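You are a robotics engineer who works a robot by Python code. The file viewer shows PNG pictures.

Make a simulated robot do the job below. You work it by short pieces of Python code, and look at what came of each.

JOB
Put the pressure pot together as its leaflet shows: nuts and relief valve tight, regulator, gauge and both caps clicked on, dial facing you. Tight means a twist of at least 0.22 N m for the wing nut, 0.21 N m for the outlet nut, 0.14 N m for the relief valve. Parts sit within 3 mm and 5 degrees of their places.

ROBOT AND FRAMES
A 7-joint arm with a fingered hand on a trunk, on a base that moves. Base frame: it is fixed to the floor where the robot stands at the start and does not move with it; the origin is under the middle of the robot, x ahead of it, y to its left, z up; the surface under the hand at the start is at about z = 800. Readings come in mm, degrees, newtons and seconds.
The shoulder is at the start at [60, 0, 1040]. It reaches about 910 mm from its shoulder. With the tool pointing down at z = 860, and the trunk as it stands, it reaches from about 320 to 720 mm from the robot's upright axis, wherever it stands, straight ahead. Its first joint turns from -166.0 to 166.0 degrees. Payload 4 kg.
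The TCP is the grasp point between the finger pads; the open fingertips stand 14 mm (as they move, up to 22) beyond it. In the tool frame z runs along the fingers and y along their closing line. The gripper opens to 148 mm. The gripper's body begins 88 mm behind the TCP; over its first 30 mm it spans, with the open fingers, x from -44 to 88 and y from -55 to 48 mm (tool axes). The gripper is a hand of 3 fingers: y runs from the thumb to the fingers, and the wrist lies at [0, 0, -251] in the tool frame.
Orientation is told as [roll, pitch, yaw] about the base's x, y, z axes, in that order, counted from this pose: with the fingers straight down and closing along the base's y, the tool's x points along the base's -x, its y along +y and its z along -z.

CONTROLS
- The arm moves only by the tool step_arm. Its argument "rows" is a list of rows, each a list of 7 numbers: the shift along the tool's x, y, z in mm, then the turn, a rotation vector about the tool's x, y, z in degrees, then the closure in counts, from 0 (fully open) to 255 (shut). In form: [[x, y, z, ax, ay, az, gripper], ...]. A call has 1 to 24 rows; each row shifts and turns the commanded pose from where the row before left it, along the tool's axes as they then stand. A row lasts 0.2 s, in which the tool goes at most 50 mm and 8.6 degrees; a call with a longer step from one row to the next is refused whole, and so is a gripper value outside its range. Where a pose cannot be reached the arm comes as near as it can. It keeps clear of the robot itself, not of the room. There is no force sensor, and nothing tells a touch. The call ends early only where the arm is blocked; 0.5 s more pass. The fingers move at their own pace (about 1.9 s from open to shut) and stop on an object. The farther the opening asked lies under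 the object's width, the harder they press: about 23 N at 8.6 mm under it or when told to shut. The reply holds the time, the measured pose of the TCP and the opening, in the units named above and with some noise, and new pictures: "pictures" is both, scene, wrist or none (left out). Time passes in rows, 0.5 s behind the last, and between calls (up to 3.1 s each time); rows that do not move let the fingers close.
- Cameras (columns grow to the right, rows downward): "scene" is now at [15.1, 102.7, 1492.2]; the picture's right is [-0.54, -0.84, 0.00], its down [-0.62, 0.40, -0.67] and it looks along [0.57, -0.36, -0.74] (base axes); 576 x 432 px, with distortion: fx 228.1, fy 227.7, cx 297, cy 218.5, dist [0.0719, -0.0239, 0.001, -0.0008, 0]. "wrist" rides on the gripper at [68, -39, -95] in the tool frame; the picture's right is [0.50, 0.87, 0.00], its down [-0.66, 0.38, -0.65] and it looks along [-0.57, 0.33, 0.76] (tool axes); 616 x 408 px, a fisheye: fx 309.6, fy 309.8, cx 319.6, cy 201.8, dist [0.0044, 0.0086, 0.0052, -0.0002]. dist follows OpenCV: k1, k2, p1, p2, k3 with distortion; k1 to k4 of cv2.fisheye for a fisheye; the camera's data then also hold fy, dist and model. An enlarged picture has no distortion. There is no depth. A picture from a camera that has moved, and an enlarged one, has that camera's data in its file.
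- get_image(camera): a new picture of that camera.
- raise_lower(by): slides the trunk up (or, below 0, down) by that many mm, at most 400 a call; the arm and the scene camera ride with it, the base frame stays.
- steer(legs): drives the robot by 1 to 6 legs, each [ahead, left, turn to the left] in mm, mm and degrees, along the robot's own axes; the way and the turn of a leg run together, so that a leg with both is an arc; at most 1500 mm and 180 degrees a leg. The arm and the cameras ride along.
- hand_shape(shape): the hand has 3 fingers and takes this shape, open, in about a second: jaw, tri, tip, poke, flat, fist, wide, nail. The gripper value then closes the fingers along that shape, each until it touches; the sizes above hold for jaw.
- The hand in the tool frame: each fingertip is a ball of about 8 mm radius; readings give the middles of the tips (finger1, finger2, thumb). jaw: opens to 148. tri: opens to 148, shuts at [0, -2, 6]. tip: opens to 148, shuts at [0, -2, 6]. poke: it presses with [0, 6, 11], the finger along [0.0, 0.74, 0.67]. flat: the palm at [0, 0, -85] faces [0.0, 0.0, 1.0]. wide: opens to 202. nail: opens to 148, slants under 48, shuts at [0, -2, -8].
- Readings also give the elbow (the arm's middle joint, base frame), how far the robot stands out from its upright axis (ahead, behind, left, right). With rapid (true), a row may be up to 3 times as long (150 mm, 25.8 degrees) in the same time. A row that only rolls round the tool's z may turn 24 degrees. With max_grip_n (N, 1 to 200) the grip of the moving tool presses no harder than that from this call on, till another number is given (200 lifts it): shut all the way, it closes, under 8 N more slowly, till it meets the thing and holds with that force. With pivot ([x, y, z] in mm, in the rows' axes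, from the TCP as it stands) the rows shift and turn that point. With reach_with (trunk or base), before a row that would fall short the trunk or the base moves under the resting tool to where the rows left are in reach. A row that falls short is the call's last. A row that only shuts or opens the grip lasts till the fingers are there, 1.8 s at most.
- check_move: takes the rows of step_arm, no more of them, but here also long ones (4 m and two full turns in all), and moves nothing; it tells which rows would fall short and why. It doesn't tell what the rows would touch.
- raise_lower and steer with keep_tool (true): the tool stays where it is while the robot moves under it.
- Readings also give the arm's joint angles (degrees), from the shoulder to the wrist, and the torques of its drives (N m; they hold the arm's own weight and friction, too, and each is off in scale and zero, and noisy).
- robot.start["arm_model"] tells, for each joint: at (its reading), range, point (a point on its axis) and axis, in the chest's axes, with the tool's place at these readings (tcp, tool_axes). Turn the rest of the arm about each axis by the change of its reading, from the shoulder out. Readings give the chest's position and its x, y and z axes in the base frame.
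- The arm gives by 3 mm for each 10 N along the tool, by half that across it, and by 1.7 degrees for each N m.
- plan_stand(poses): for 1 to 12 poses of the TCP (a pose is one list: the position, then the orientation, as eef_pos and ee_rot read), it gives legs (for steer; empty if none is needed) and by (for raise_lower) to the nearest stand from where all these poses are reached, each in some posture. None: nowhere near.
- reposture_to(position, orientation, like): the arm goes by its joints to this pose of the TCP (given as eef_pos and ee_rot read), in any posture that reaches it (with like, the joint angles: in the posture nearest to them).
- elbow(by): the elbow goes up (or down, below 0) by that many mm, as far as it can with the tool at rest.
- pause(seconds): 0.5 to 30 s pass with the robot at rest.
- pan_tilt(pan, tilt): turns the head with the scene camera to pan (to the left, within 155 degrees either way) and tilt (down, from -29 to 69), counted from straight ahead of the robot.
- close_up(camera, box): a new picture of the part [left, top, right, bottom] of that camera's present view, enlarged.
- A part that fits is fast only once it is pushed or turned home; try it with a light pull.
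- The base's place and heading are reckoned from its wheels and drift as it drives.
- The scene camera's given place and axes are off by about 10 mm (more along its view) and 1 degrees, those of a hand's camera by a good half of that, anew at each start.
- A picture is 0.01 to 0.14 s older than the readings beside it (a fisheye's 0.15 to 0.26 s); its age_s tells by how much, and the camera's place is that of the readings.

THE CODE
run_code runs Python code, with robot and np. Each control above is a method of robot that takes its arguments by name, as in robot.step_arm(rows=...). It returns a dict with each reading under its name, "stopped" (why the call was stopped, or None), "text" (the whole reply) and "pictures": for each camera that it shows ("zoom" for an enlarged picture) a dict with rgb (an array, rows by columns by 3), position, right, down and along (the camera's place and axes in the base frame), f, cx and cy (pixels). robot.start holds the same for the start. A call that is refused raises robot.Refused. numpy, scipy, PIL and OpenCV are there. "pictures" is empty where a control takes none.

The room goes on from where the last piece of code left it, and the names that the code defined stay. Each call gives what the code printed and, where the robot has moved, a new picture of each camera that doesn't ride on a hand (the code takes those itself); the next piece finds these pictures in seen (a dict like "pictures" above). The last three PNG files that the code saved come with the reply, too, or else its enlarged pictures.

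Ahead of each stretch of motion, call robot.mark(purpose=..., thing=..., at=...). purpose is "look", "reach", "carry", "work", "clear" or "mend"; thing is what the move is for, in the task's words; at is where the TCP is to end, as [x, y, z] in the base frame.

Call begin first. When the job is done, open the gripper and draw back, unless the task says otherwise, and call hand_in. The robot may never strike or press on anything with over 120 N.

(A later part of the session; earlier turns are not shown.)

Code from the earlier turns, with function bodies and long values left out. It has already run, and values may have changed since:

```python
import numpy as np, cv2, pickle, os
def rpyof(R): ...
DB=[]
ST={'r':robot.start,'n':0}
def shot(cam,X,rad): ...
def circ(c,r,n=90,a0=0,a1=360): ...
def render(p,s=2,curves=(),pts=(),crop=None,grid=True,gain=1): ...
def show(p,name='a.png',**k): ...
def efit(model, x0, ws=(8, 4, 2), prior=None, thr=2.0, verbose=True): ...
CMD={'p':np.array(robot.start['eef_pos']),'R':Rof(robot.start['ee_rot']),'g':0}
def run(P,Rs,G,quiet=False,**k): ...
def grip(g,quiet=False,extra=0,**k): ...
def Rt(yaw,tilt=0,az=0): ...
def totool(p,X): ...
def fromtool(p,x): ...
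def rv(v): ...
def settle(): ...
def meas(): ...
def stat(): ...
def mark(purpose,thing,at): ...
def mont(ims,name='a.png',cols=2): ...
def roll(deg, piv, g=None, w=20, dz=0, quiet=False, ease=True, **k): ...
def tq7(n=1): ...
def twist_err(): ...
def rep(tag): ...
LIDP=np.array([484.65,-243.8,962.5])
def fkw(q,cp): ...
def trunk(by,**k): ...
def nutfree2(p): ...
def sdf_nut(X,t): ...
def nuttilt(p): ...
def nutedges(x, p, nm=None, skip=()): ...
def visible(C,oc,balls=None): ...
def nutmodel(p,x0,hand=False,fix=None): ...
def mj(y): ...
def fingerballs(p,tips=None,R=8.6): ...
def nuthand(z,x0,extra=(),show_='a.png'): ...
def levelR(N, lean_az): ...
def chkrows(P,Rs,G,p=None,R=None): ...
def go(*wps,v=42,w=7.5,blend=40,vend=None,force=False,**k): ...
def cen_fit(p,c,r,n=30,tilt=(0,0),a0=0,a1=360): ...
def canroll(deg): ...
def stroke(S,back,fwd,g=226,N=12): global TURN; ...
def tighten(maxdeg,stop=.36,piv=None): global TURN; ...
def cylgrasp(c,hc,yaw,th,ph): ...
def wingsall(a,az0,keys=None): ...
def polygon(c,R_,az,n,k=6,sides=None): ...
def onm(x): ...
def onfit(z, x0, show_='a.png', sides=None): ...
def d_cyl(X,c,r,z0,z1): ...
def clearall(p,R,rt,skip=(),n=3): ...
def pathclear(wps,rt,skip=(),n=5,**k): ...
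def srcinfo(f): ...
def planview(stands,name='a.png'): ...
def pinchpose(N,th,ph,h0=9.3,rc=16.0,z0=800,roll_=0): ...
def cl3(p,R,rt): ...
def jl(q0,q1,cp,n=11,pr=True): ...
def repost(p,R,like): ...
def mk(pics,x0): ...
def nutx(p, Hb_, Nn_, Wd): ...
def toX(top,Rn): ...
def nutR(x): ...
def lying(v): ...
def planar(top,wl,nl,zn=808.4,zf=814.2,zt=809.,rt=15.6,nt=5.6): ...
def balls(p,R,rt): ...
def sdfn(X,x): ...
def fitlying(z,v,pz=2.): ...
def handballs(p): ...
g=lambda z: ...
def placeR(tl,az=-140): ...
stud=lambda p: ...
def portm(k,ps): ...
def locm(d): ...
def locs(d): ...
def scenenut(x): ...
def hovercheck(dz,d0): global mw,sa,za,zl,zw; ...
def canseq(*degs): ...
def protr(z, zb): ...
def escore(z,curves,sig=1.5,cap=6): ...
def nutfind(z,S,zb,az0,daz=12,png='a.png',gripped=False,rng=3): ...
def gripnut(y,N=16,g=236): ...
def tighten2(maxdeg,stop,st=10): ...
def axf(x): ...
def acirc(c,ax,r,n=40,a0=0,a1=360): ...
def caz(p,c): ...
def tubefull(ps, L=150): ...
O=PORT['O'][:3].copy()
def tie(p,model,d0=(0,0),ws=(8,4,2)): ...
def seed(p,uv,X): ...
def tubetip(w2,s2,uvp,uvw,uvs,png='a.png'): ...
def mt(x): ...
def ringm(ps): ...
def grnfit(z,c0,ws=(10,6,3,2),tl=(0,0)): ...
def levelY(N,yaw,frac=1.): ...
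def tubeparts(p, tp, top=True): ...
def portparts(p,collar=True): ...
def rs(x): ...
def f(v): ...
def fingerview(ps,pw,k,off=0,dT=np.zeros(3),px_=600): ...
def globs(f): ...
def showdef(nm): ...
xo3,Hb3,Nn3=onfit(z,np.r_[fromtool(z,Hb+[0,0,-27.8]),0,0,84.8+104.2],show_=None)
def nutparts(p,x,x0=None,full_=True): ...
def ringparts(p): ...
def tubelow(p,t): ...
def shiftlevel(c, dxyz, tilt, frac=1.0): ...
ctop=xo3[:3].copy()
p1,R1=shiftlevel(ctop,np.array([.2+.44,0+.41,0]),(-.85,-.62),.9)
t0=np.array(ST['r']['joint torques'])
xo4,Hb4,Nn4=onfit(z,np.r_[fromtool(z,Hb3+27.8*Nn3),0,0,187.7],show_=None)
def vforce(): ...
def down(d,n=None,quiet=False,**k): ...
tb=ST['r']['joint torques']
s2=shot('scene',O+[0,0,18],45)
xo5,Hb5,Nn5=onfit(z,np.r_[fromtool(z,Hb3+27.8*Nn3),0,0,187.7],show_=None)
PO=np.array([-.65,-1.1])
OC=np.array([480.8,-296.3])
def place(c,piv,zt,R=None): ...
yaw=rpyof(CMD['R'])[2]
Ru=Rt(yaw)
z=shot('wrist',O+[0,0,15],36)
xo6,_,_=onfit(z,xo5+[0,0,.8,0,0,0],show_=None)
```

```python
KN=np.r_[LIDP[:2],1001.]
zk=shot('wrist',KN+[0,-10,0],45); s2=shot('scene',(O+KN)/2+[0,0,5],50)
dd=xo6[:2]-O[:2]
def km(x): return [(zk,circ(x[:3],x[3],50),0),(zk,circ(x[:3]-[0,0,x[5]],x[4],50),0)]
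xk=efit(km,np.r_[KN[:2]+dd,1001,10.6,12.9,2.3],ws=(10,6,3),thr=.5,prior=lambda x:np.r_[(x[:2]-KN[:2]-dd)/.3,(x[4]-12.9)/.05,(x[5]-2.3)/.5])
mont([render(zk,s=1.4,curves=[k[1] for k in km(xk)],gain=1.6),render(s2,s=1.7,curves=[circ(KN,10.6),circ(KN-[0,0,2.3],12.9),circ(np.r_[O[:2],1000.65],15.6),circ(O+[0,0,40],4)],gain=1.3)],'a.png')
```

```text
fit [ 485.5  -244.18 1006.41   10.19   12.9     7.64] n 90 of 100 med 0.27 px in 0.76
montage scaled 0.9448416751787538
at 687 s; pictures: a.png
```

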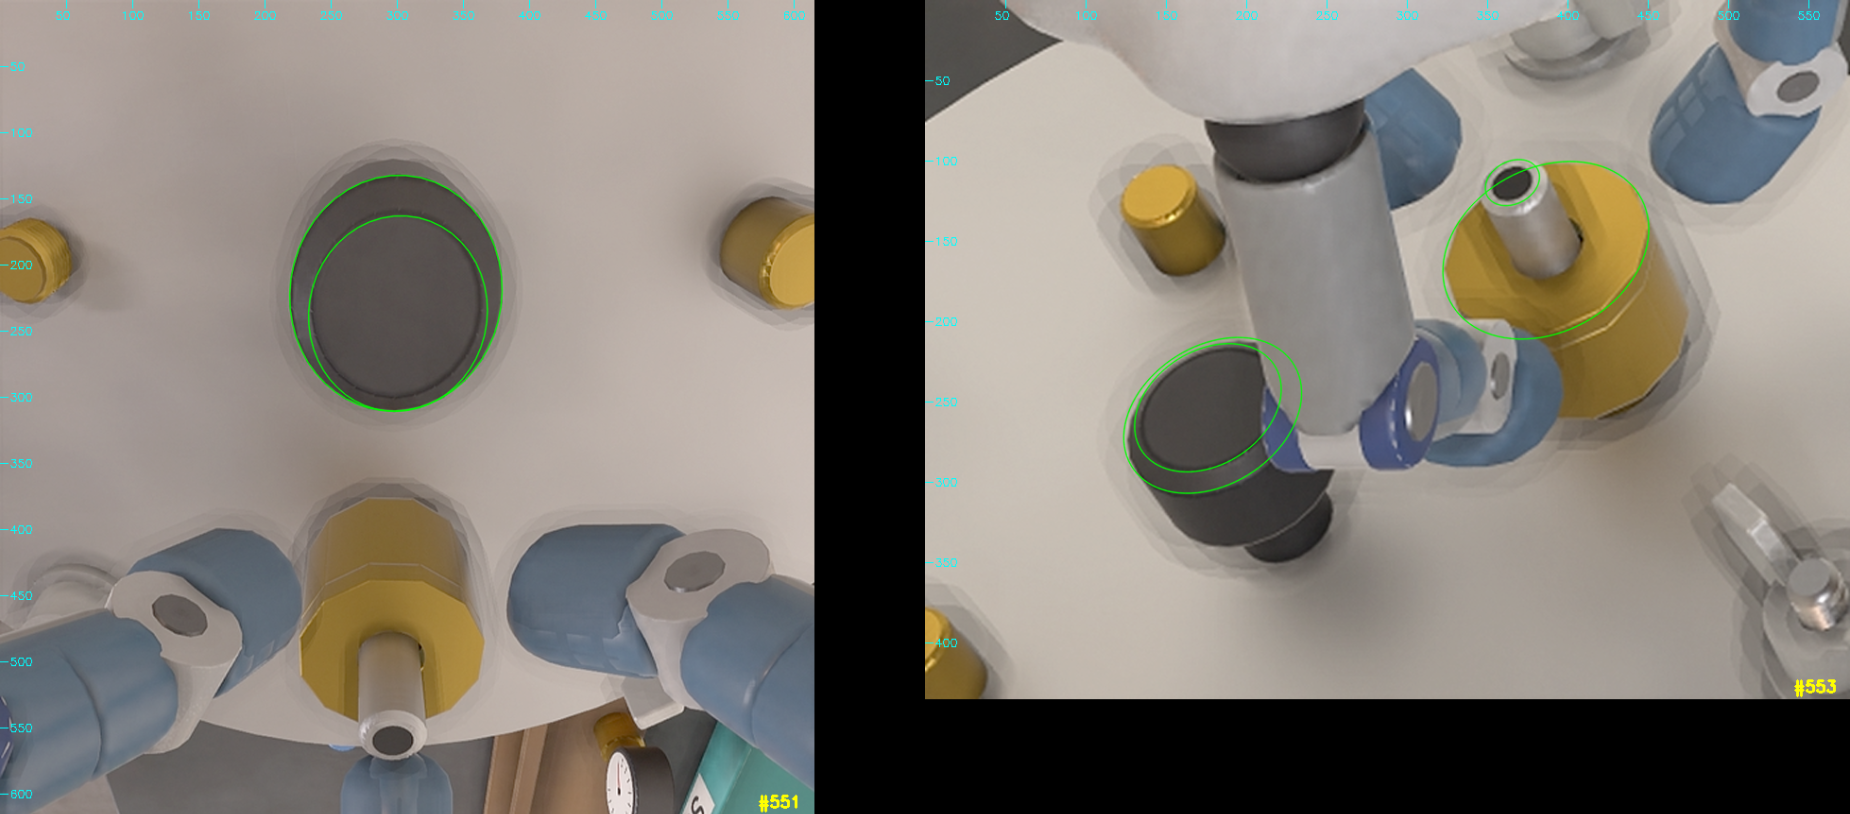

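```python
OC=np.array([480.8,-296.6]); PO=np.array([-.8,-1.0])
roll(-210,PO,w=23.5,quiet=True)
R_=CMD['R'].copy()
run([place(OC,PO,1007.2)],[R_],[194],quiet=True); grip(214,quiet=True,max_grip_n=5); rep('gripped')
run([place(OC,PO,1006.4)],[R_],[214],quiet=True)
za=shot('wrist',O+[0,0,15],36); xa,_,_=onfit(za,xo6,show_=None); print(totool(za,xa[:3])); stat()
show(za,'a.png',s=1.4,gain=1.3)
```

```text
gripped tq7 -0.01 q7 -160.9 lag -0.08 gap 28.1 [[18.9, 10.1, 5.2], [-19.5, 11.4, 5.9], [0.8, -20.8, 6.1]]
fit [ 479.16 -296.22 1000.4    -1.21   -0.46  187.76] n 82 of 130 med 0.25 px in 0.71
Hb [-0.45  0.38 33.8 ] N [-0.02  0.01 -1.  ]
[-1.01  0.67  6.  ]
t 691.7 pos [ 479.55 -296.53 1007.  ] rot [ 0.    0.1  84.06] err [-0.17  0.77  0.6 ] [-0.1   0.01  0.08] gap 28.1 g 214 
  q [-32.4, 7.9, -13.1, 121.8, 2.1, 50.6, -160.9] tq [0.35, -8.34, -0.18, -5.35, -0.06, 0.11, 0.0] 
  tips [[18.9, 10.1, 5.2], [-19.5, 11.4, 5.9], [0.8, -20.8, 6.1]] chest [78.0, -383.4, 1105.7]
at 692 s; pictures: scene, a.png
```

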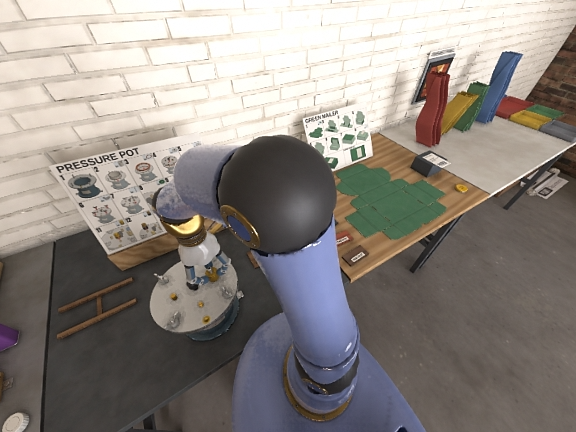

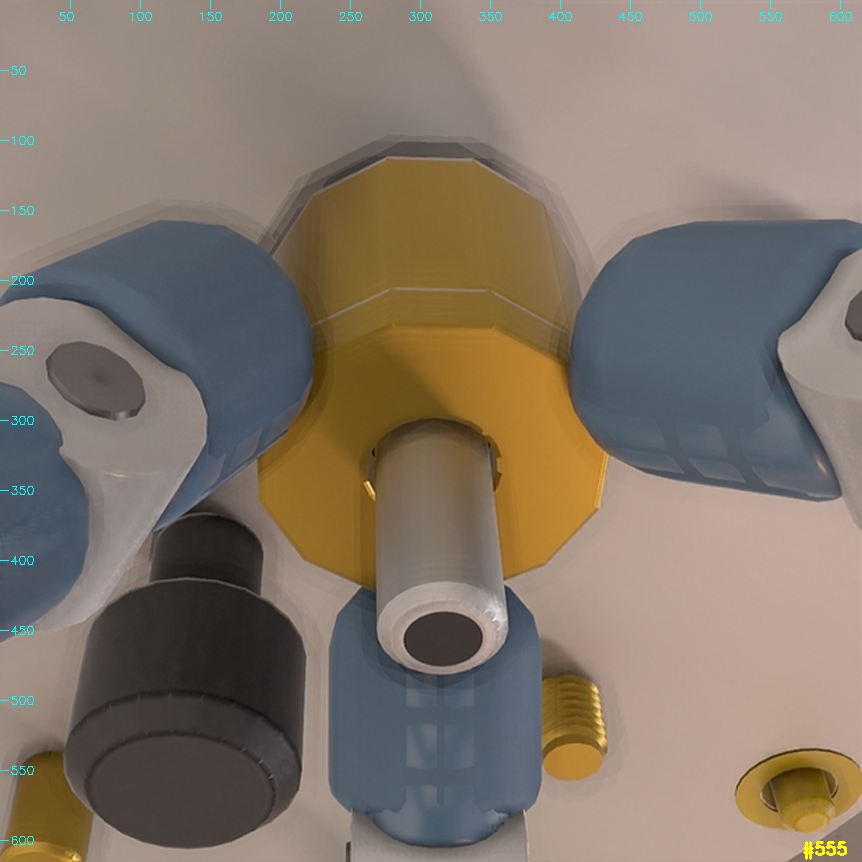

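```python
OC=np.array([480.1,-296.4]); PO=((np.r_[OC,CMD['p'][2]]-CMD['p'])@CMD['R'])[:2]; print(PO)
canroll(330); roll(330,PO,w=22.5,dz=1.0,quiet=True); OT=330; rep(OT); settle()
zb=shot('wrist',O+[0,0,15],36); xb,_,_=onfit(zb,np.r_[OC,999.5,0,0,xa[5]],show_=None); print(totool(zb,xb[:3])); stat()
def tubetop(p,c):
    f=efit(lambda x:[(p,circ([x[0],x[1],x[2]],2.62,30),0),(p,circ([x[0],x[1],x[2]-1],5.0,20,caz(p,c)+90,caz(p,c)+270),0)],np.r_[c[:2],1021],ws=(14,8,3,2),thr=1.5,prior=lambda x:(x[:2]-c[:2])/.05,verbose=False); return f
for p_,x_ in ((DB[550],xo6),(za,xa),(zb,xb)): print('protrusion',tubetop(p_,x_)[2]-x_[2])
show(zb,'a.png',s=1.4,gain=1.3,curves=[k[1] for k in nutparts(zb,xb)])
```

```text
[-0.93 -0.28]
330 tq7 -0.01 q7 157.8 lag 0.42 gap 28.1 [[18.9, 10.1, 5.2], [-19.3, 10.0, 6.4], [0.8, -20.8, 6.1]]
fit [ 478.75 -296.41  999.45   -1.32   -0.62  191.73] n 91 of 130 med 0.44 px in 0.60
Hb [-0.76  0.94 33.74] N [-0.03  0.   -1.  ]
[-1.46  0.95  5.95]
t 695.8 pos [ 482.85 -296.39 1004.9 ] rot [ -0.    -0.1  113.76] err [ 2.63  0.97 -0.5 ] [ 0.09  0.04 -0.22] gap 27.8 g 214 
  q [-70.1, 13.0, -55.4, 122.0, 13.9, 51.4, 157.7] tq [0.4, -6.99, -2.02, -5.2, -0.43, 0.08, 0.0] 
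  tips [[18.9, 10.1, 5.2], [-19.0, 11.2, 6.0], [0.8, -20.8, 6.1]] chest [77.8, -382.0, 1106.9] 
protrusion 19.200339657811696
protrusion 19.92383752212129
protrusion 21.855177135210283
at 696 s; pictures: scene, a.png
```

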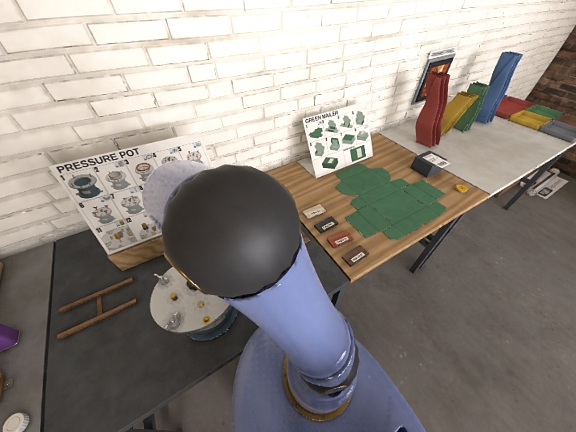

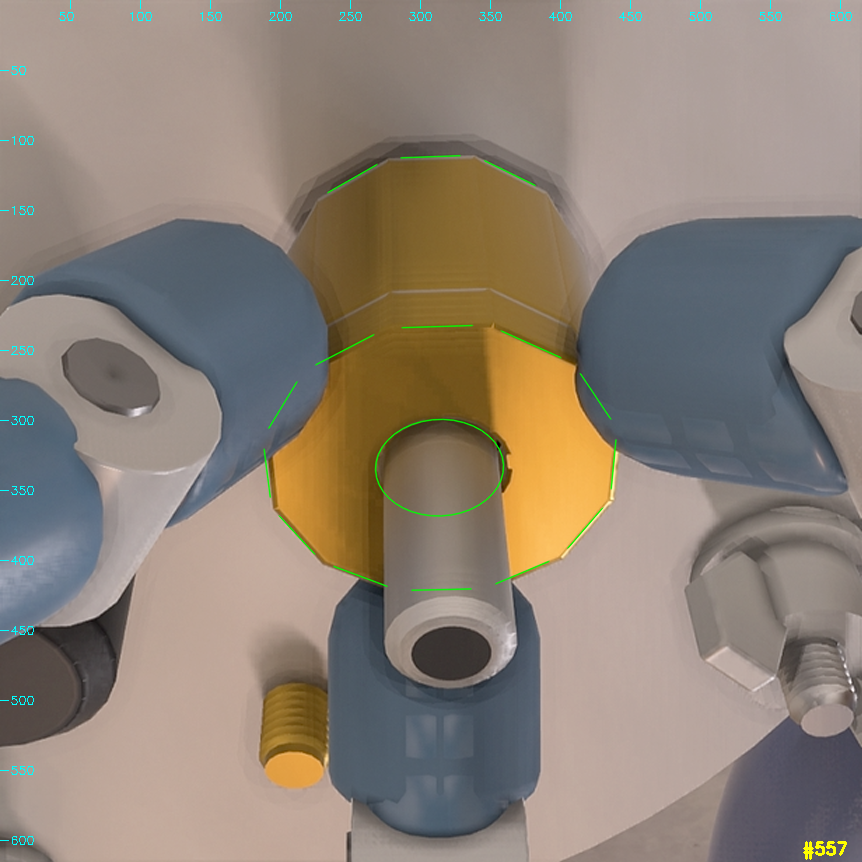

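```python
def ostroke(back,fwd,zt,g=214,N=5,dz=0.5,zl=1011.5):
    R_=CMD['R'].copy(); p=CMD['p'].copy()
    run([p+[0,0,.6],np.r_[p[:2],zl]],[R_]*2,[198,192],quiet=True)
    roll(-back,PO,w=23.6,quiet=True)
    run([place(OC,PO,zt)],[CMD['R']],[196],quiet=True); grip(g,quiet=True,max_grip_n=N); rep('gripped')
    za=shot('wrist',O+[0,0,15],36)
    canroll(fwd); roll(fwd,PO,w=23.6,dz=dz,quiet=True); rep('turned'); settle()
    zb=shot('wrist',O+[0,0,15],36); stat()
    return za,zb
def onfit2(z,x0):
    # only the sides that the fingers never hide
    def m(x):
        ac=caz(z,x0); k0=int(np.floor(((ac-x0[5])%360)/30)); f=lambda P:x[:3]+P
        out=[(z,f(c_),0) for c_ in polygon([0,0,0],15.66,x[3],12,sides=[(k0+i)%12 for i in (0,3,4,5,7,8,9)])]
        return out+[(z,f(c_),0) for c_ in polygon([0,0,-27.8],15.66,x[3],12,sides=[(k0+i)%12 for i in (-1,0,1)])]
    x=efit(m,np.r_[x0[:3],x0[5]],ws=(12,8,4,2),thr=.8); return np.r_[x[:3],0,0,x[3]],[k[1] for k in m(x)]
OC=np.array([479.9,-296.4]); PO=np.array([-.7,-.1])
za,zb=ostroke(330,330,1006.2); OT+=330
xa,ca=onfit2(za,np.r_[OC,999.4,0,0,191]); xb,cb=onfit2(zb,np.r_[OC,998,0,0,193])
for p_,x_ in ((za,xa),(zb,xb)): print('protrusion',tubetop(p_,x_)[2]-x_[2],totool(p_,x_[:3]))
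mont([render(za,s=1.4,gain=1.3,curves=ca),render(zb,s=1.4,gain=1.3,curves=cb)],'a.png')
```

```text
gripped tq7 -0.03 q7 -161.0 lag 0.22 gap 27.8 [[18.5, 9.9, 5.3], [-18.2, 9.9, 6.2], [-0.6, -21.6, 6.5]]
turned tq7 0.03 q7 156.3 lag -0.18 gap 27.0 [[18.0, 10.9, 5.9], [-18.8, 10.3, 6.3], [0.0, -21.2, 5.8]]
t 706.2 pos [ 480.26 -297.62 1006.6 ] rot [  0.    -0.2  114.06] err [ 0.17 -0.54  0.9 ] [0.18 0.08 0.08] gap 26.0 g 214 
  q [-72.9, 13.7, -58.8, 121.9, 15.2, 52.0, 156.4] tq [0.56, -6.51, -1.94, -4.71, -0.42, 0.44, 0.01] 
  tips [[17.2, 10.4, 5.4], [-18.6, 9.6, 6.2], [0.0, -21.2, 5.8]] chest [78.0, -382.0, 1105.4] 
fit [ 479.8  -296.88 1001.13  191.33] n 54 of 60 med 0.25 px in 0.80
fit [ 479.58 -296.91  997.98  197.12] n 50 of 60 med 0.49 px in 0.64
protrusion 21.43295499957469 [-0.21 -0.06  5.07]
protrusion 23.305647964608625 [-0.37  0.4   7.72]
at 706 s; pictures: scene, a.png
```

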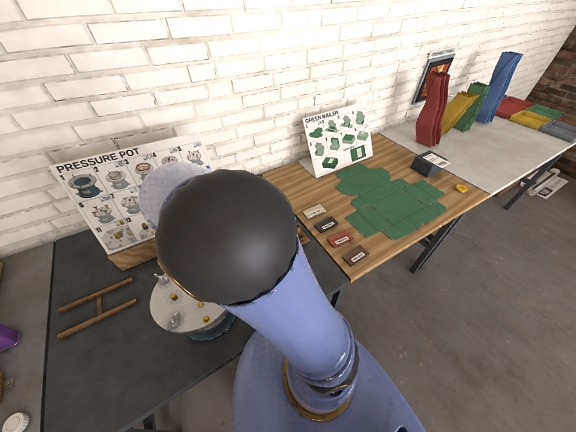

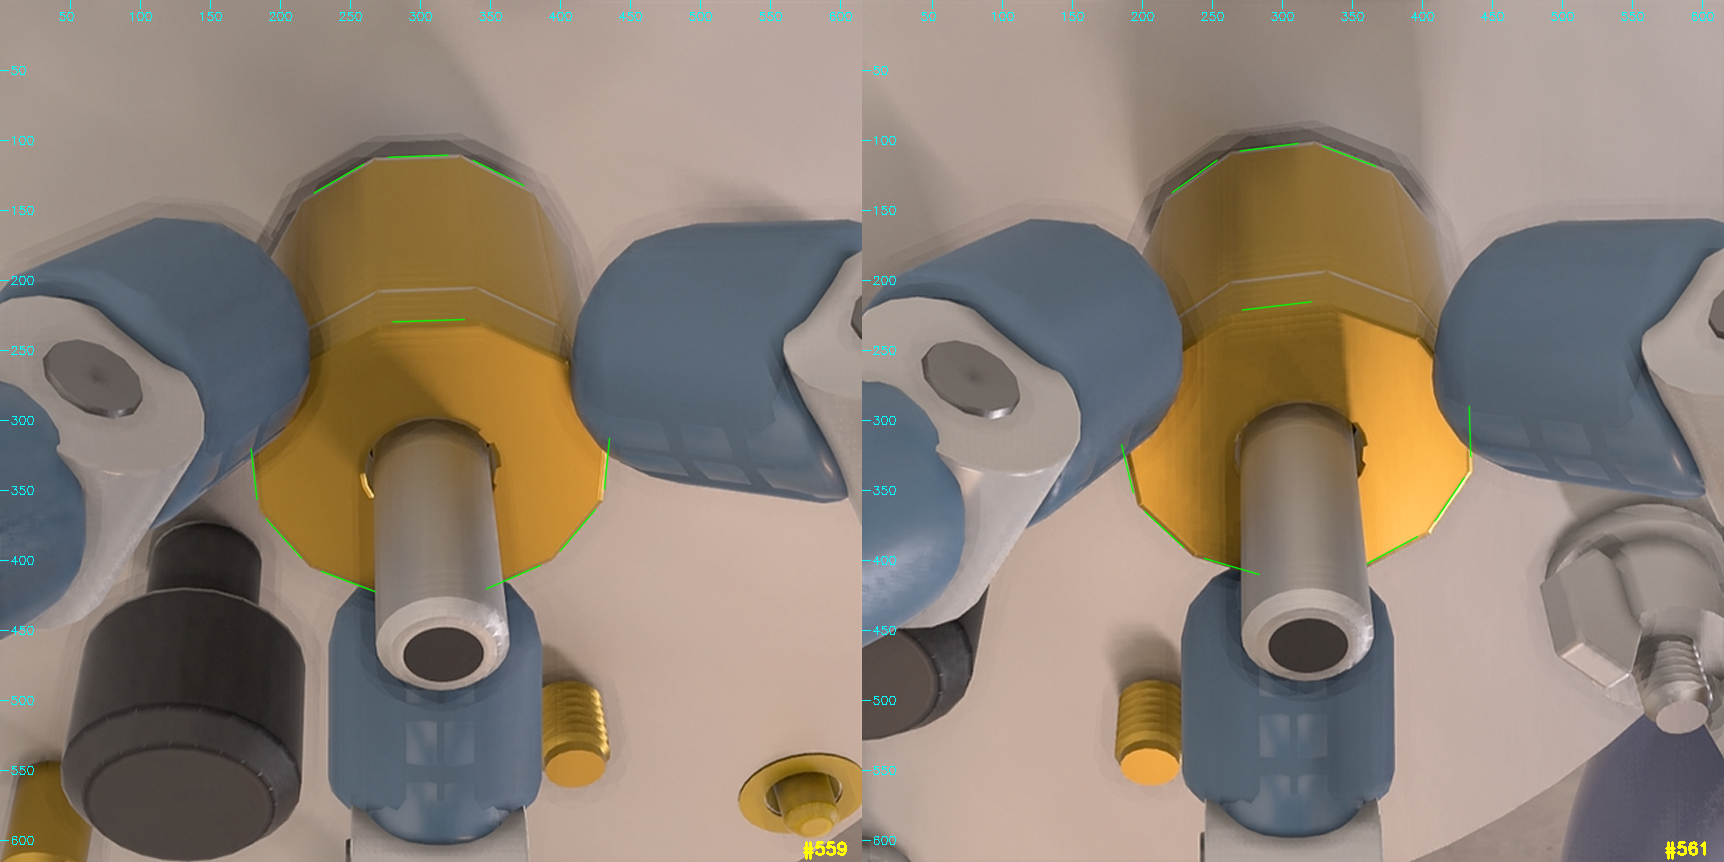

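```python
za,zb=ostroke(323,323,1005.4,g=215,dz=.4,zl=1010.5); OT+=323
xa,ca=onfit2(za,np.r_[OC,998,0,0,197]); xb,cb=onfit2(zb,np.r_[OC,996.5,0,0,209])
for p_,x_ in ((za,xa),(zb,xb)): print('protrusion',tubetop(p_,x_)[2]-x_[2],totool(p_,x_[:3]))
mont([render(za,s=1.4,gain=1.3,curves=ca),render(zb,s=1.4,gain=1.3,curves=cb)],'a.png')
```

```text
gripped tq7 0.01 q7 -154.1 lag 0.12 gap 26.5 [[17.9, 10.6, 5.4], [-18.0, 10.9, 6.5], [-0.1, -20.9, 5.5]]
turned tq7 0.0 q7 155.3 lag 0.12 gap 24.9 [[14.8, 9.5, 3.5], [-14.1, 9.3, 3.9], [0.4, -17.1, 4.8]]
t 716.2 pos [ 478.86 -297.03 1007.5 ] rot [ -0.3   -0.2  113.86] err [-1.24  0.05  2.5 ] [ 0.3  -0.19 -0.12] gap 24.9 g 215 
  q [-76.0, 14.4, -62.4, 121.9, 16.4, 52.4, 155.4] tq [0.64, -4.84, -1.76, -3.61, -0.37, -0.05, 0.01] 
  tips [[14.8, 9.5, 3.5], [-14.1, 9.3, 3.9], [0.4, -17.1, 4.8]] chest [77.5, -382.1, 1105.6] 
fit [ 479.42 -297.02  998.38  196.86] n 52 of 60 med 0.14 px in 0.79
fit [ 481.91 -297.05  996.34  219.22] n 47 of 60 med 0.40 px in 0.60
protrusion 22.842097549387063 [0.01 0.23 7.02]
protrusion 23.70525311799156 [ 0.71 -1.68  8.66]
at 716 s; pictures: scene, a.png
```

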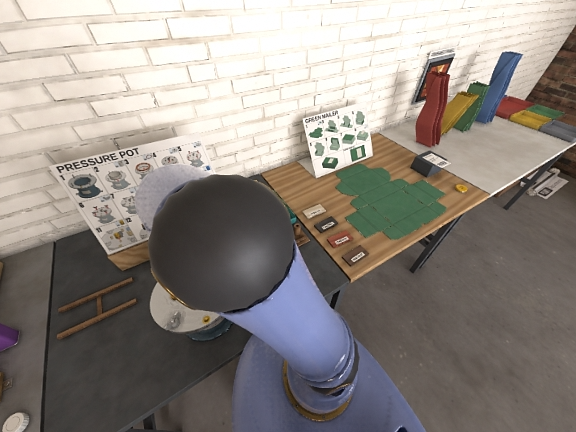

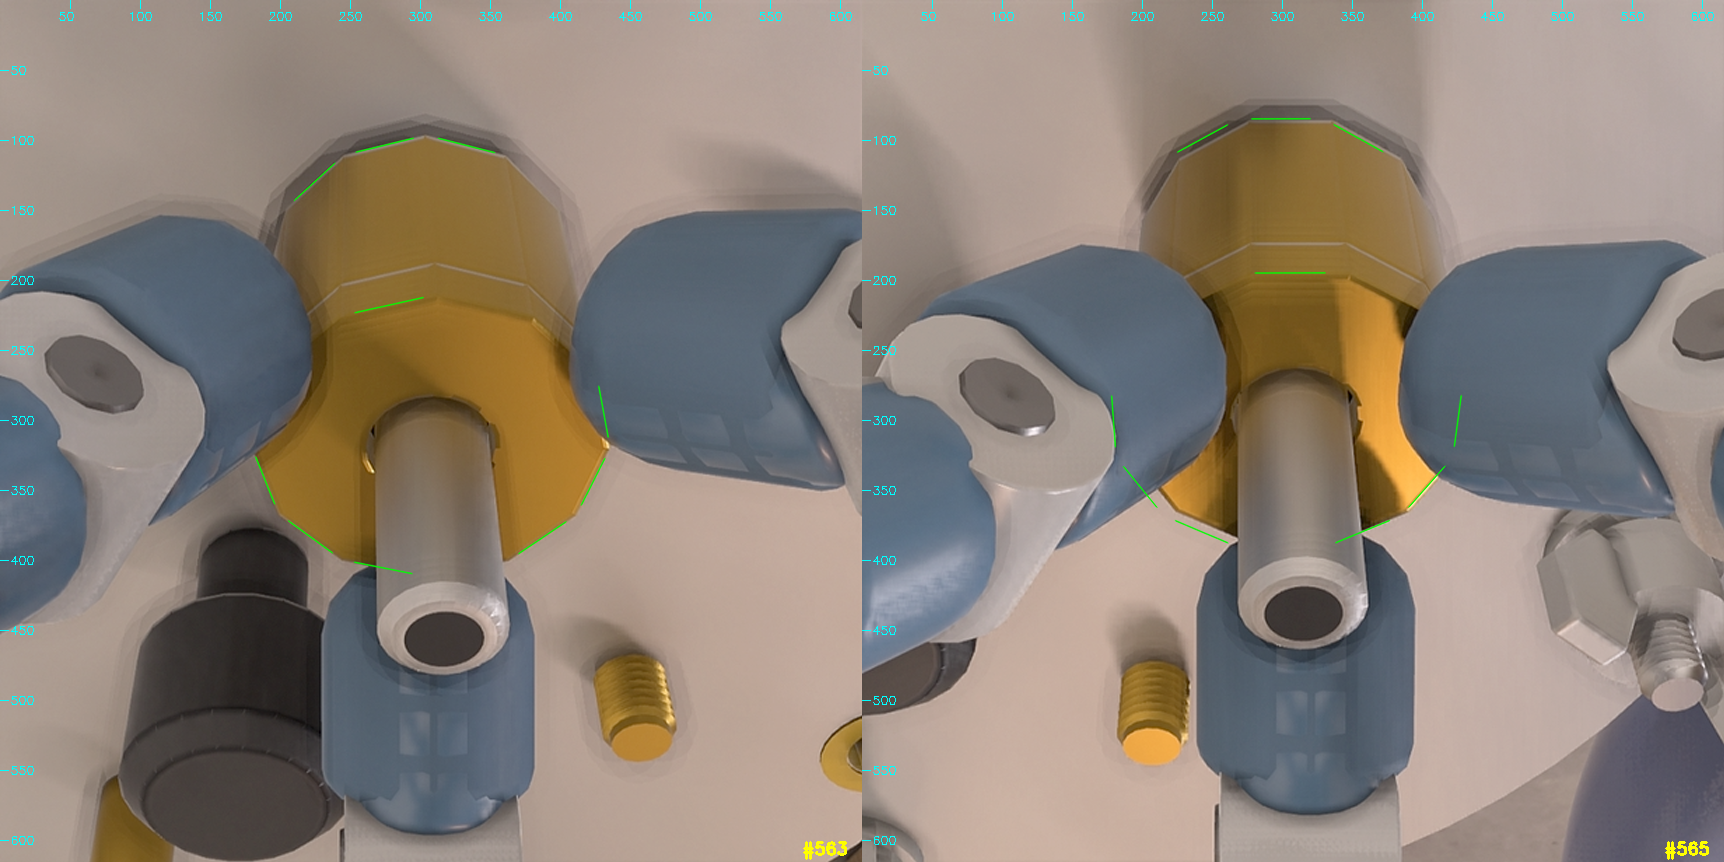

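```python
R_=CMD['R'].copy(); p=CMD['p'].copy()
run([p+[0,0,3],np.r_[p[:2],1011]],[R_]*2,[208,190],quiet=True)
roll(-150,PO,w=23.6,quiet=True); settle(); stat()
zc=shot('wrist',O+[0,0,15],36)
best=None
for az in (0,10,20):
    x_,c_=onfit2(zc,np.r_[OC,996.8,0,0,az]); sc=escore(zc,c_)
    if best is None or sc>best[0]: best=(sc,x_)
xc,_,_=onfit(zc,best[1],show_=None); print('protrusion',tubetop(zc,xc)[2]-xc[2],totool(zc,xc[:3]))
show(zc,'a.png',s=1.4,gain=1.3,curves=[k[1] for k in nutparts(zc,xc)])
```

```text
t 719.5 pos [ 479.55 -296.03 1011.  ] rot [  0.     0.   -96.04] err [-0.53 -0.31  0.  ] [ 0.    0.   -0.02] gap 37.5 g 190 
  q [-55.8, 9.1, -38.3, 121.4, 7.1, 51.6, 14.6] tq [0.08, -7.55, -0.92, -5.82, -0.01, 0.05, 0.03] 
  tips [[22.0, 13.2, 6.2], [-23.2, 13.1, 6.6], [-0.6, -27.0, 5.9]] chest [77.9, -382.2, 1105.8] 
fit [ 481.27 -296.53  997.12    9.27] n 57 of 60 med 0.22 px in 0.88
fit [ 481.27 -296.55  997.08    9.11] n 57 of 60 med 0.17 px in 0.86
fit [ 481.27 -296.53  997.11    9.37] n 57 of 60 med 0.19 px in 0.86
fit [ 481.39 -296.75  996.94    0.43    0.22    9.19] n 104 of 130 med 0.13 px in 0.92
Hb [-0.69  1.3  41.86] N [-0.01  0.   -1.  ]
protrusion 23.560212944440195 [-0.89  1.42 14.06]
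at 720 s; pictures: scene, a.png
```

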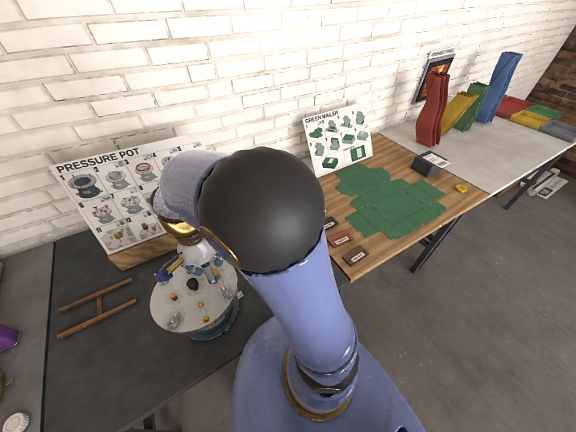

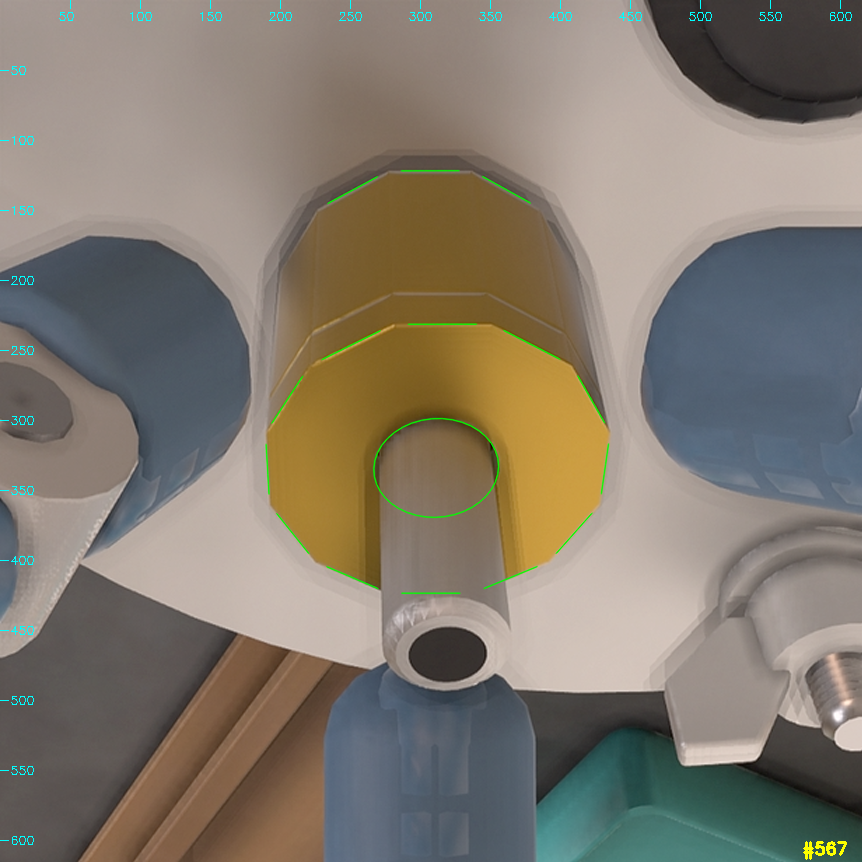

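```python
OC=np.array([480.6,-296.6]); PO=np.array([-.7,-.2])
def lowgrip(zt=997,g=228,N=16):
    n=max(1,int(np.ceil(abs(CMD['p'][2]-zt)/7))); p=place(OC,PO,zt); p0_=CMD['p'].copy()
    if np.linalg.norm(p-p0_)>.3: run([p0_+(p-p0_)*(i+1)/n for i in range(n)],[CMD['R']]*n,[CMD['g']]*n,quiet=True)
    grip(g,quiet=True,max_grip_n=N); rep('gripped')
def turn_on(maxdeg,stop,piv,big=30,small=7.5):
    done=0
    while done<maxdeg-.5 and tq7()<stop:
        s_=min(big if tq7()<.07 else small,maxdeg-done)
        roll(s_,piv,w=15,ease=False,quiet=True); done+=s_; r=ST['r']; print(done,'tq7',tq7(),'lag %.2f'%twist_err(),'tq',r['joint torques'][1],r['joint torques'][4:6],r['fingertips'])
    return done
lowgrip(); za=shot('wrist',O+[0,0,15],36)
n=turn_on(60,.33,PO); zb=shot('wrist',O+[0,0,15],36); stat()
mont([render(za,s=1.4,gain=1.3),render(zb,s=1.4,gain=1.3)],'a.png')
```

```text
gripped tq7 -0.02 q7 13.0 lag 0.12 gap 28.0 [[17.0, 11.6, 5.0], [-16.4, 9.2, 5.3], [0.1, -19.6, 5.0]]
30 tq7 0.0 lag 0.22 tq -8.73 [0.51, -0.47] [[17.5, 9.8, 5.5], [-16.4, 9.2, 5.3], [0.1, -19.6, 5.0]]
60 tq7 0.06 lag 0.32 tq -9.04 [0.53, -0.68] [[17.5, 9.8, 5.5], [-16.4, 9.2, 5.3], [0.1, -19.6, 5.0]]
t 723.0 pos [ 480.24 -295.82  996.8 ] rot [   0.3    -0.1  -156.34] err [-1.08  0.68 -0.2 ] [-0.31 -0.03 -0.32] gap 28.4 g 228 
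  q [-63.9, 12.6, -48.0, 122.4, 11.9, 49.8, 70.2] tq [-0.8, -9.04, -1.1, -7.84, 0.53, -0.68, 0.06] 
  tips [[17.5, 9.8, 5.5], [-16.4, 9.2, 5.3], [0.1, -19.6, 5.0]] chest [77.7, -382.2, 1105.4]
at 723 s; pictures: scene, a.png
```

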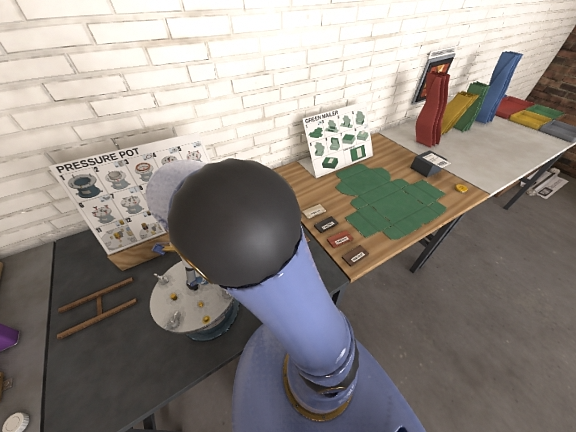

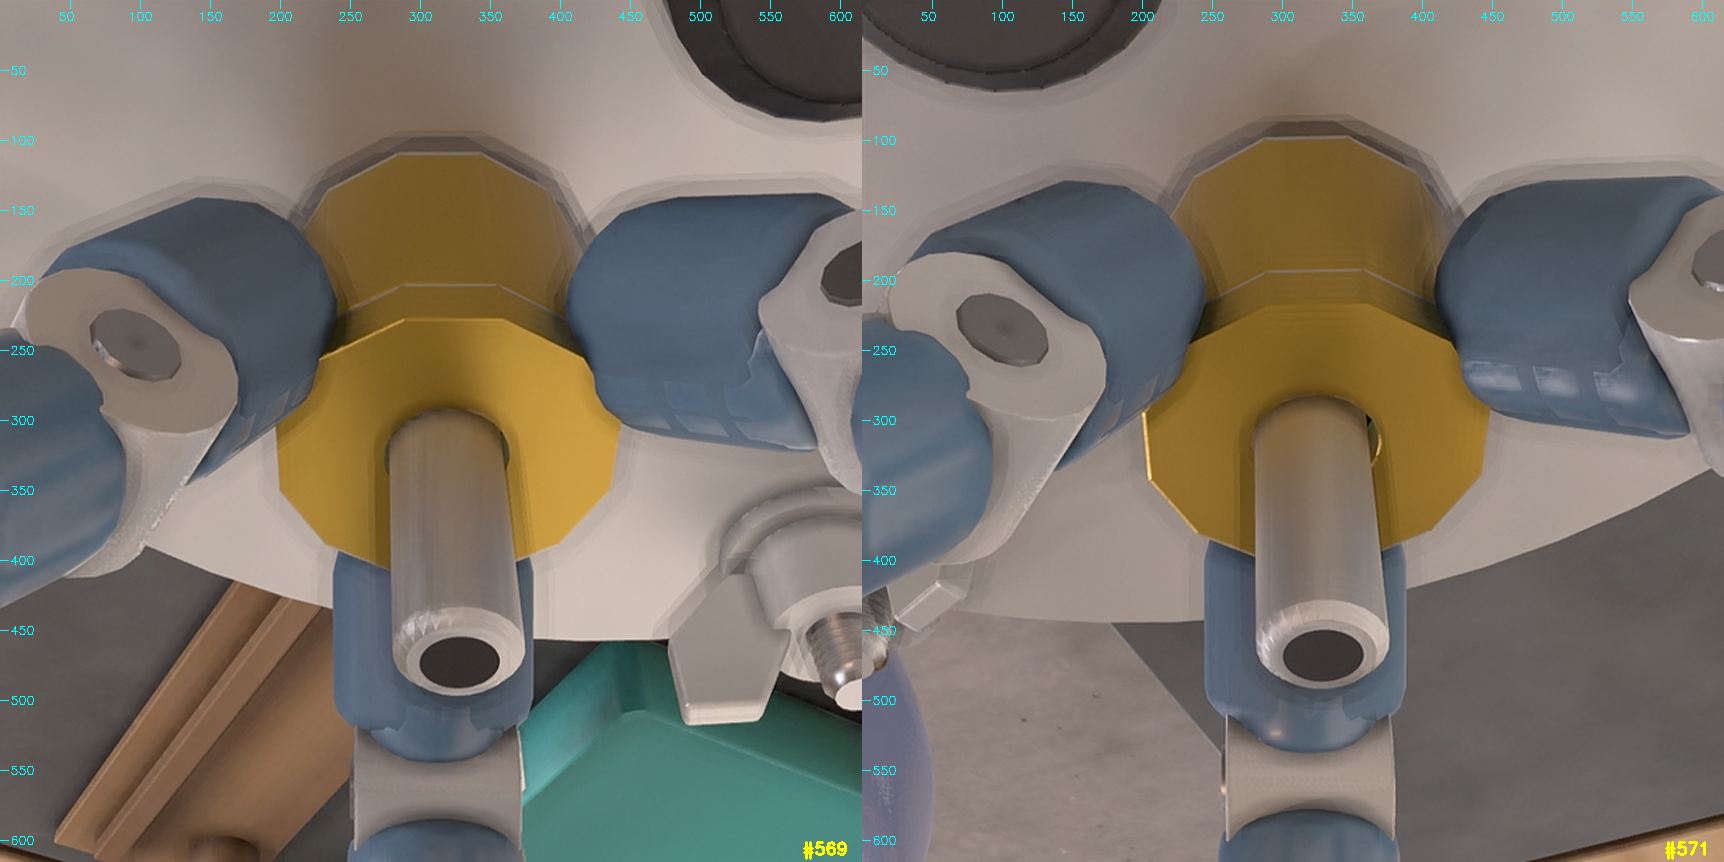

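```python
OT+=60
def reset60(back=60,zt=996.8,g=228,N=16):
    grip(194,quiet=True); roll(-back,PO,w=20,ease=False,quiet=True); lowgrip(zt,g,N)
OC=np.array([480.4,-296.4]); PO=np.array([-.2,-.2])
reset60(); za=shot('wrist',O+[0,0,15],36)
n=turn_on(60,.33,PO,big=20); zb=shot('wrist',O+[0,0,15],36); stat(); OT+=n
mont([render(za,s=1.4,gain=1.3),render(zb,s=1.4,gain=1.3)],'a.png')
```

```text
gripped tq7 -0.04 q7 13.5 lag 0.12 gap 26.4 [[16.4, 9.9, 5.7], [-16.8, 10.0, 5.7], [0.3, -21.1, 5.9]]
20 tq7 -0.02 lag -0.18 tq -8.92 [-0.18, 0.25] [[18.3, 8.6, 4.6], [-18.1, 10.7, 6.1], [0.3, -21.1, 5.9]]
40 tq7 0.02 lag 0.02 tq -9.01 [0.18, -0.01] [[17.2, 8.9, 4.8], [-17.4, 10.1, 6.1], [0.3, -21.1, 5.9]]
60 tq7 0.04 lag 0.12 tq -8.74 [0.2, 0.23] [[17.2, 8.9, 4.8], [-17.4, 10.1, 6.1], [0.3, -21.1, 5.9]]
t 729.2 pos [ 480.66 -297.11  996.4 ] rot [   0.2    -0.1  -156.14] err [-0.01 -0.61 -0.4 ] [-0.22  0.01 -0.12] gap 26.4 g 228 
  q [-62.6, 12.3, -46.6, 122.5, 11.3, 49.6, 70.5] tq [-0.64, -8.74, -0.77, -5.98, 0.2, 0.23, 0.04] 
  tips [[17.2, 8.9, 4.8], [-17.4, 10.1, 6.1], [0.3, -21.1, 5.9]] chest [78.1, -382.4, 1105.9]
at 729 s; pictures: scene, a.png
```

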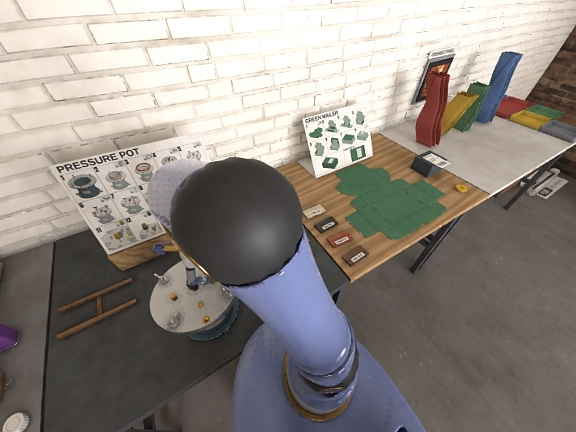

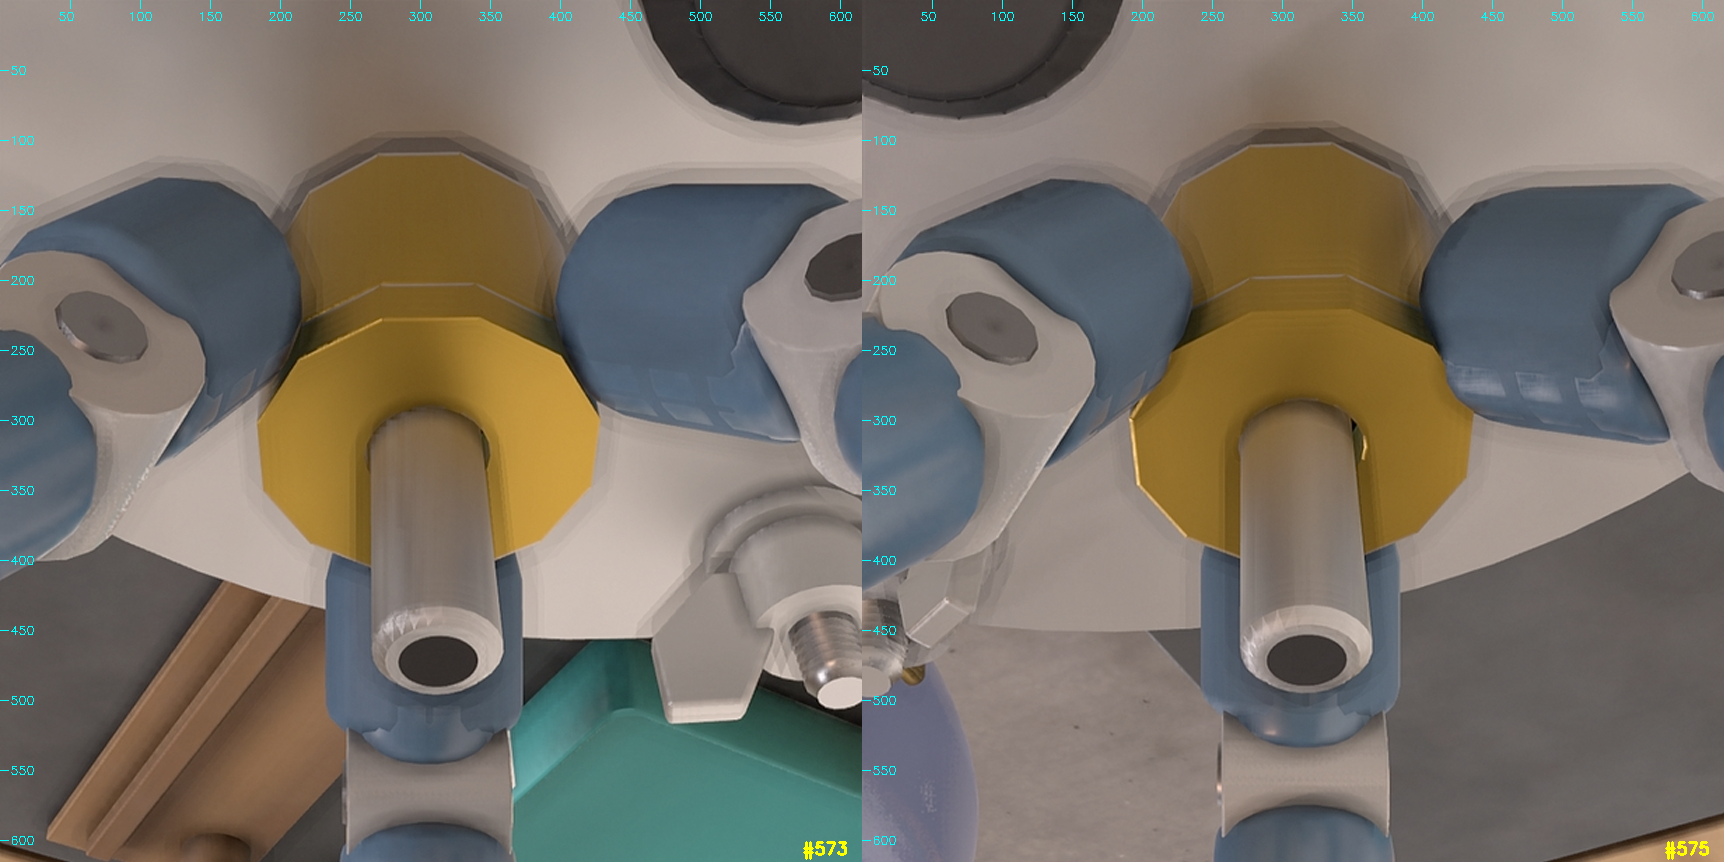

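```python
for i in range(2):
    reset60(zt=996.5); za=shot('wrist',O+[0,0,15],36)
    n=turn_on(60,.33,PO,big=30); zb=shot('wrist',O+[0,0,15],36); OT+=n
    if tq7()>.1: break
stat(); print(OT)
mont([render(za,s=1.4,gain=1.3),render(zb,s=1.4,gain=1.3)],'a.png')
```

```text
gripped tq7 -0.06 q7 13.8 lag -0.08 gap 25.3 [[18.5, 9.6, 5.6], [-18.9, 9.4, 6.2], [-0.1, -19.5, 6.3]]
30 tq7 0.04 lag 0.22 tq -9.1 [0.07, -0.29] [[18.0, 9.1, 6.3], [-17.6, 11.2, 6.5], [-0.1, -19.5, 6.3]]
60 tq7 0.22 lag -0.08 tq -8.14 [-0.22, -0.85] [[19.5, 8.4, 5.5], [-15.8, 10.6, 5.0], [-0.1, -19.5, 6.3]]
t 734.1 pos [ 480.45 -296.52  997.2 ] rot [   0.2    -0.1  -155.94] err [-0.21 -0.02  0.4 ] [-0.22  0.01  0.08] gap 25.5 g 228 
  q [-62.7, 12.4, -46.7, 122.3, 11.5, 49.9, 70.2] tq [0.99, -8.14, -2.49, -7.45, -0.22, -0.85, 0.22] 
  tips [[19.5, 8.4, 5.5], [-15.8, 10.6, 5.0], [-0.1, -19.5, 6.3]] chest [77.6, -382.0, 1105.4] 
1163
at 734 s; pictures: scene, a.png
```

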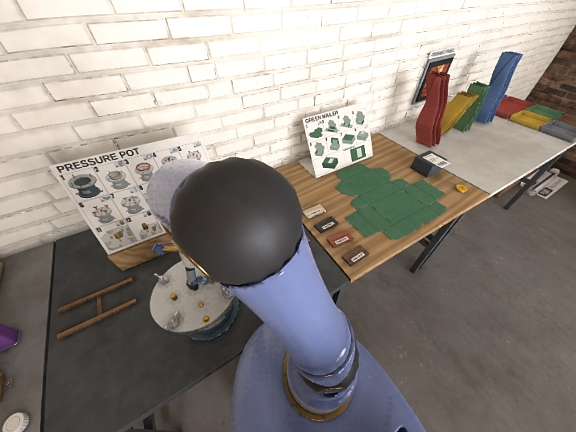

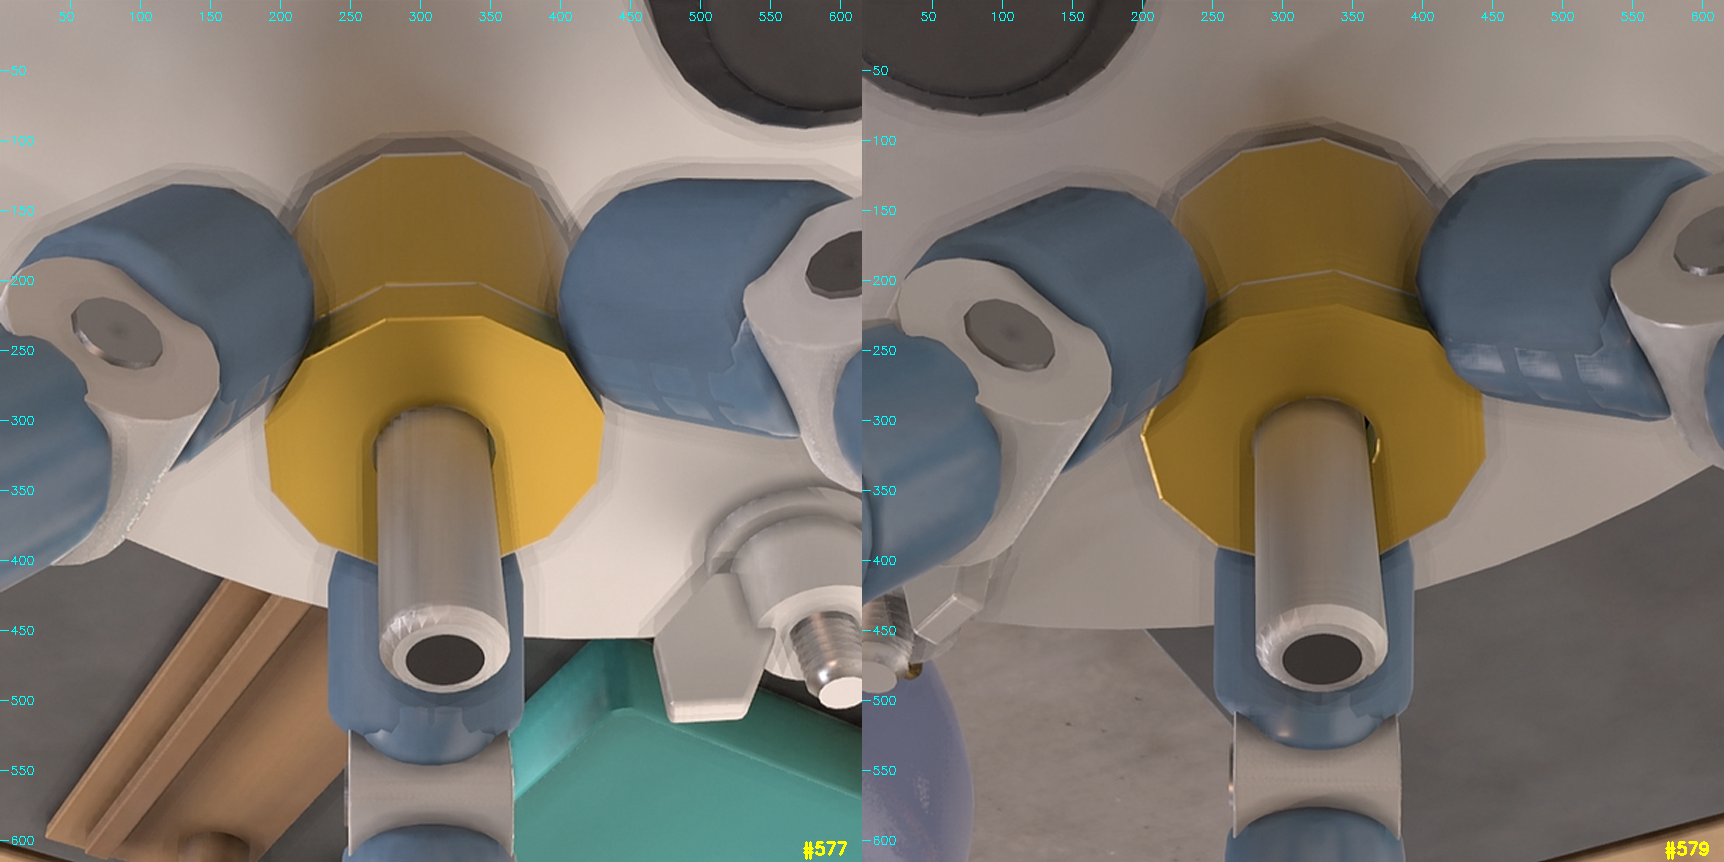

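```python
reset60(back=38,zt=996,g=242,N=24); za=shot('wrist',O+[0,0,15],36)
xa,ca=onfit2(za,np.r_[OC,996,0,0,17])
done=0
for s_ in (12,7,6,5,5,4):
    roll(s_,PO,w=12,ease=False,quiet=True); done+=s_; r=ST['r']; print(done,'tq7',tq7(),'lag %.2f'%twist_err(),'tq',r['joint torques'][1],r['joint torques'][4:6],r['fingertips'])
    if tq7()>=.35: break
zb=shot('wrist',O+[0,0,15],36); stat(); xb,cb=onfit2(zb,np.r_[OC,996,0,0,xa[5]-(done-10)*.8])
mont([render(za,s=1.4,gain=1.3,curves=ca),render(zb,s=1.4,gain=1.3,curves=cb)],'a.png')
```

```text
gripped tq7 -0.03 q7 34.1 lag -0.08 gap 26.2 [[16.6, 10.9, 5.0], [-16.9, 8.9, 5.2], [0.3, -20.5, 4.2]]
fit [ 481.32 -296.07  997.19   21.59] n 56 of 60 med 0.28 px in 0.84
12 tq7 0.13 lag -0.18 tq -10.77 [0.98, -1.03] [[19.0, 8.4, 6.5], [-13.6, 11.1, 5.6], [0.3, -20.5, 4.2]]
19 tq7 0.26 lag -0.28 tq -10.04 [1.11, -0.97] [[19.0, 8.4, 6.5], [-13.6, 11.1, 5.6], [0.3, -20.5, 4.2]]
25 tq7 0.34 lag -0.48 tq -9.81 [1.26, -0.97] [[18.4, 8.0, 6.1], [-13.6, 11.1, 5.6], [0.3, -20.5, 4.2]]
30 tq7 0.37 lag -0.48 tq -9.73 [1.18, -0.96] [[19.0, 7.9, 7.0], [-14.7, 10.9, 5.2], [0.3, -20.5, 4.2]]
t 741.4 pos [ 480.35 -296.52  995.8 ] rot [  -0.2     0.   -147.54] err [-0.33 -0.05 -0.2 ] [0.17 0.11 0.48] gap 26.1 g 242 
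  q [-61.8, 12.1, -45.8, 122.8, 11.5, 49.3, 61.7] tq [-0.97, -9.73, -0.39, -9.49, 1.18, -0.96, 0.37] 
  tips [[19.0, 7.9, 7.0], [-14.7, 10.9, 5.2], [0.3, -20.5, 4.2]] chest [79.2, -381.8, 1107.9] 
fit [ 482.09 -296.99  996.19    3.19] n 43 of 60 med 0.19 px in 0.77
at 741 s; pictures: scene, a.png
```

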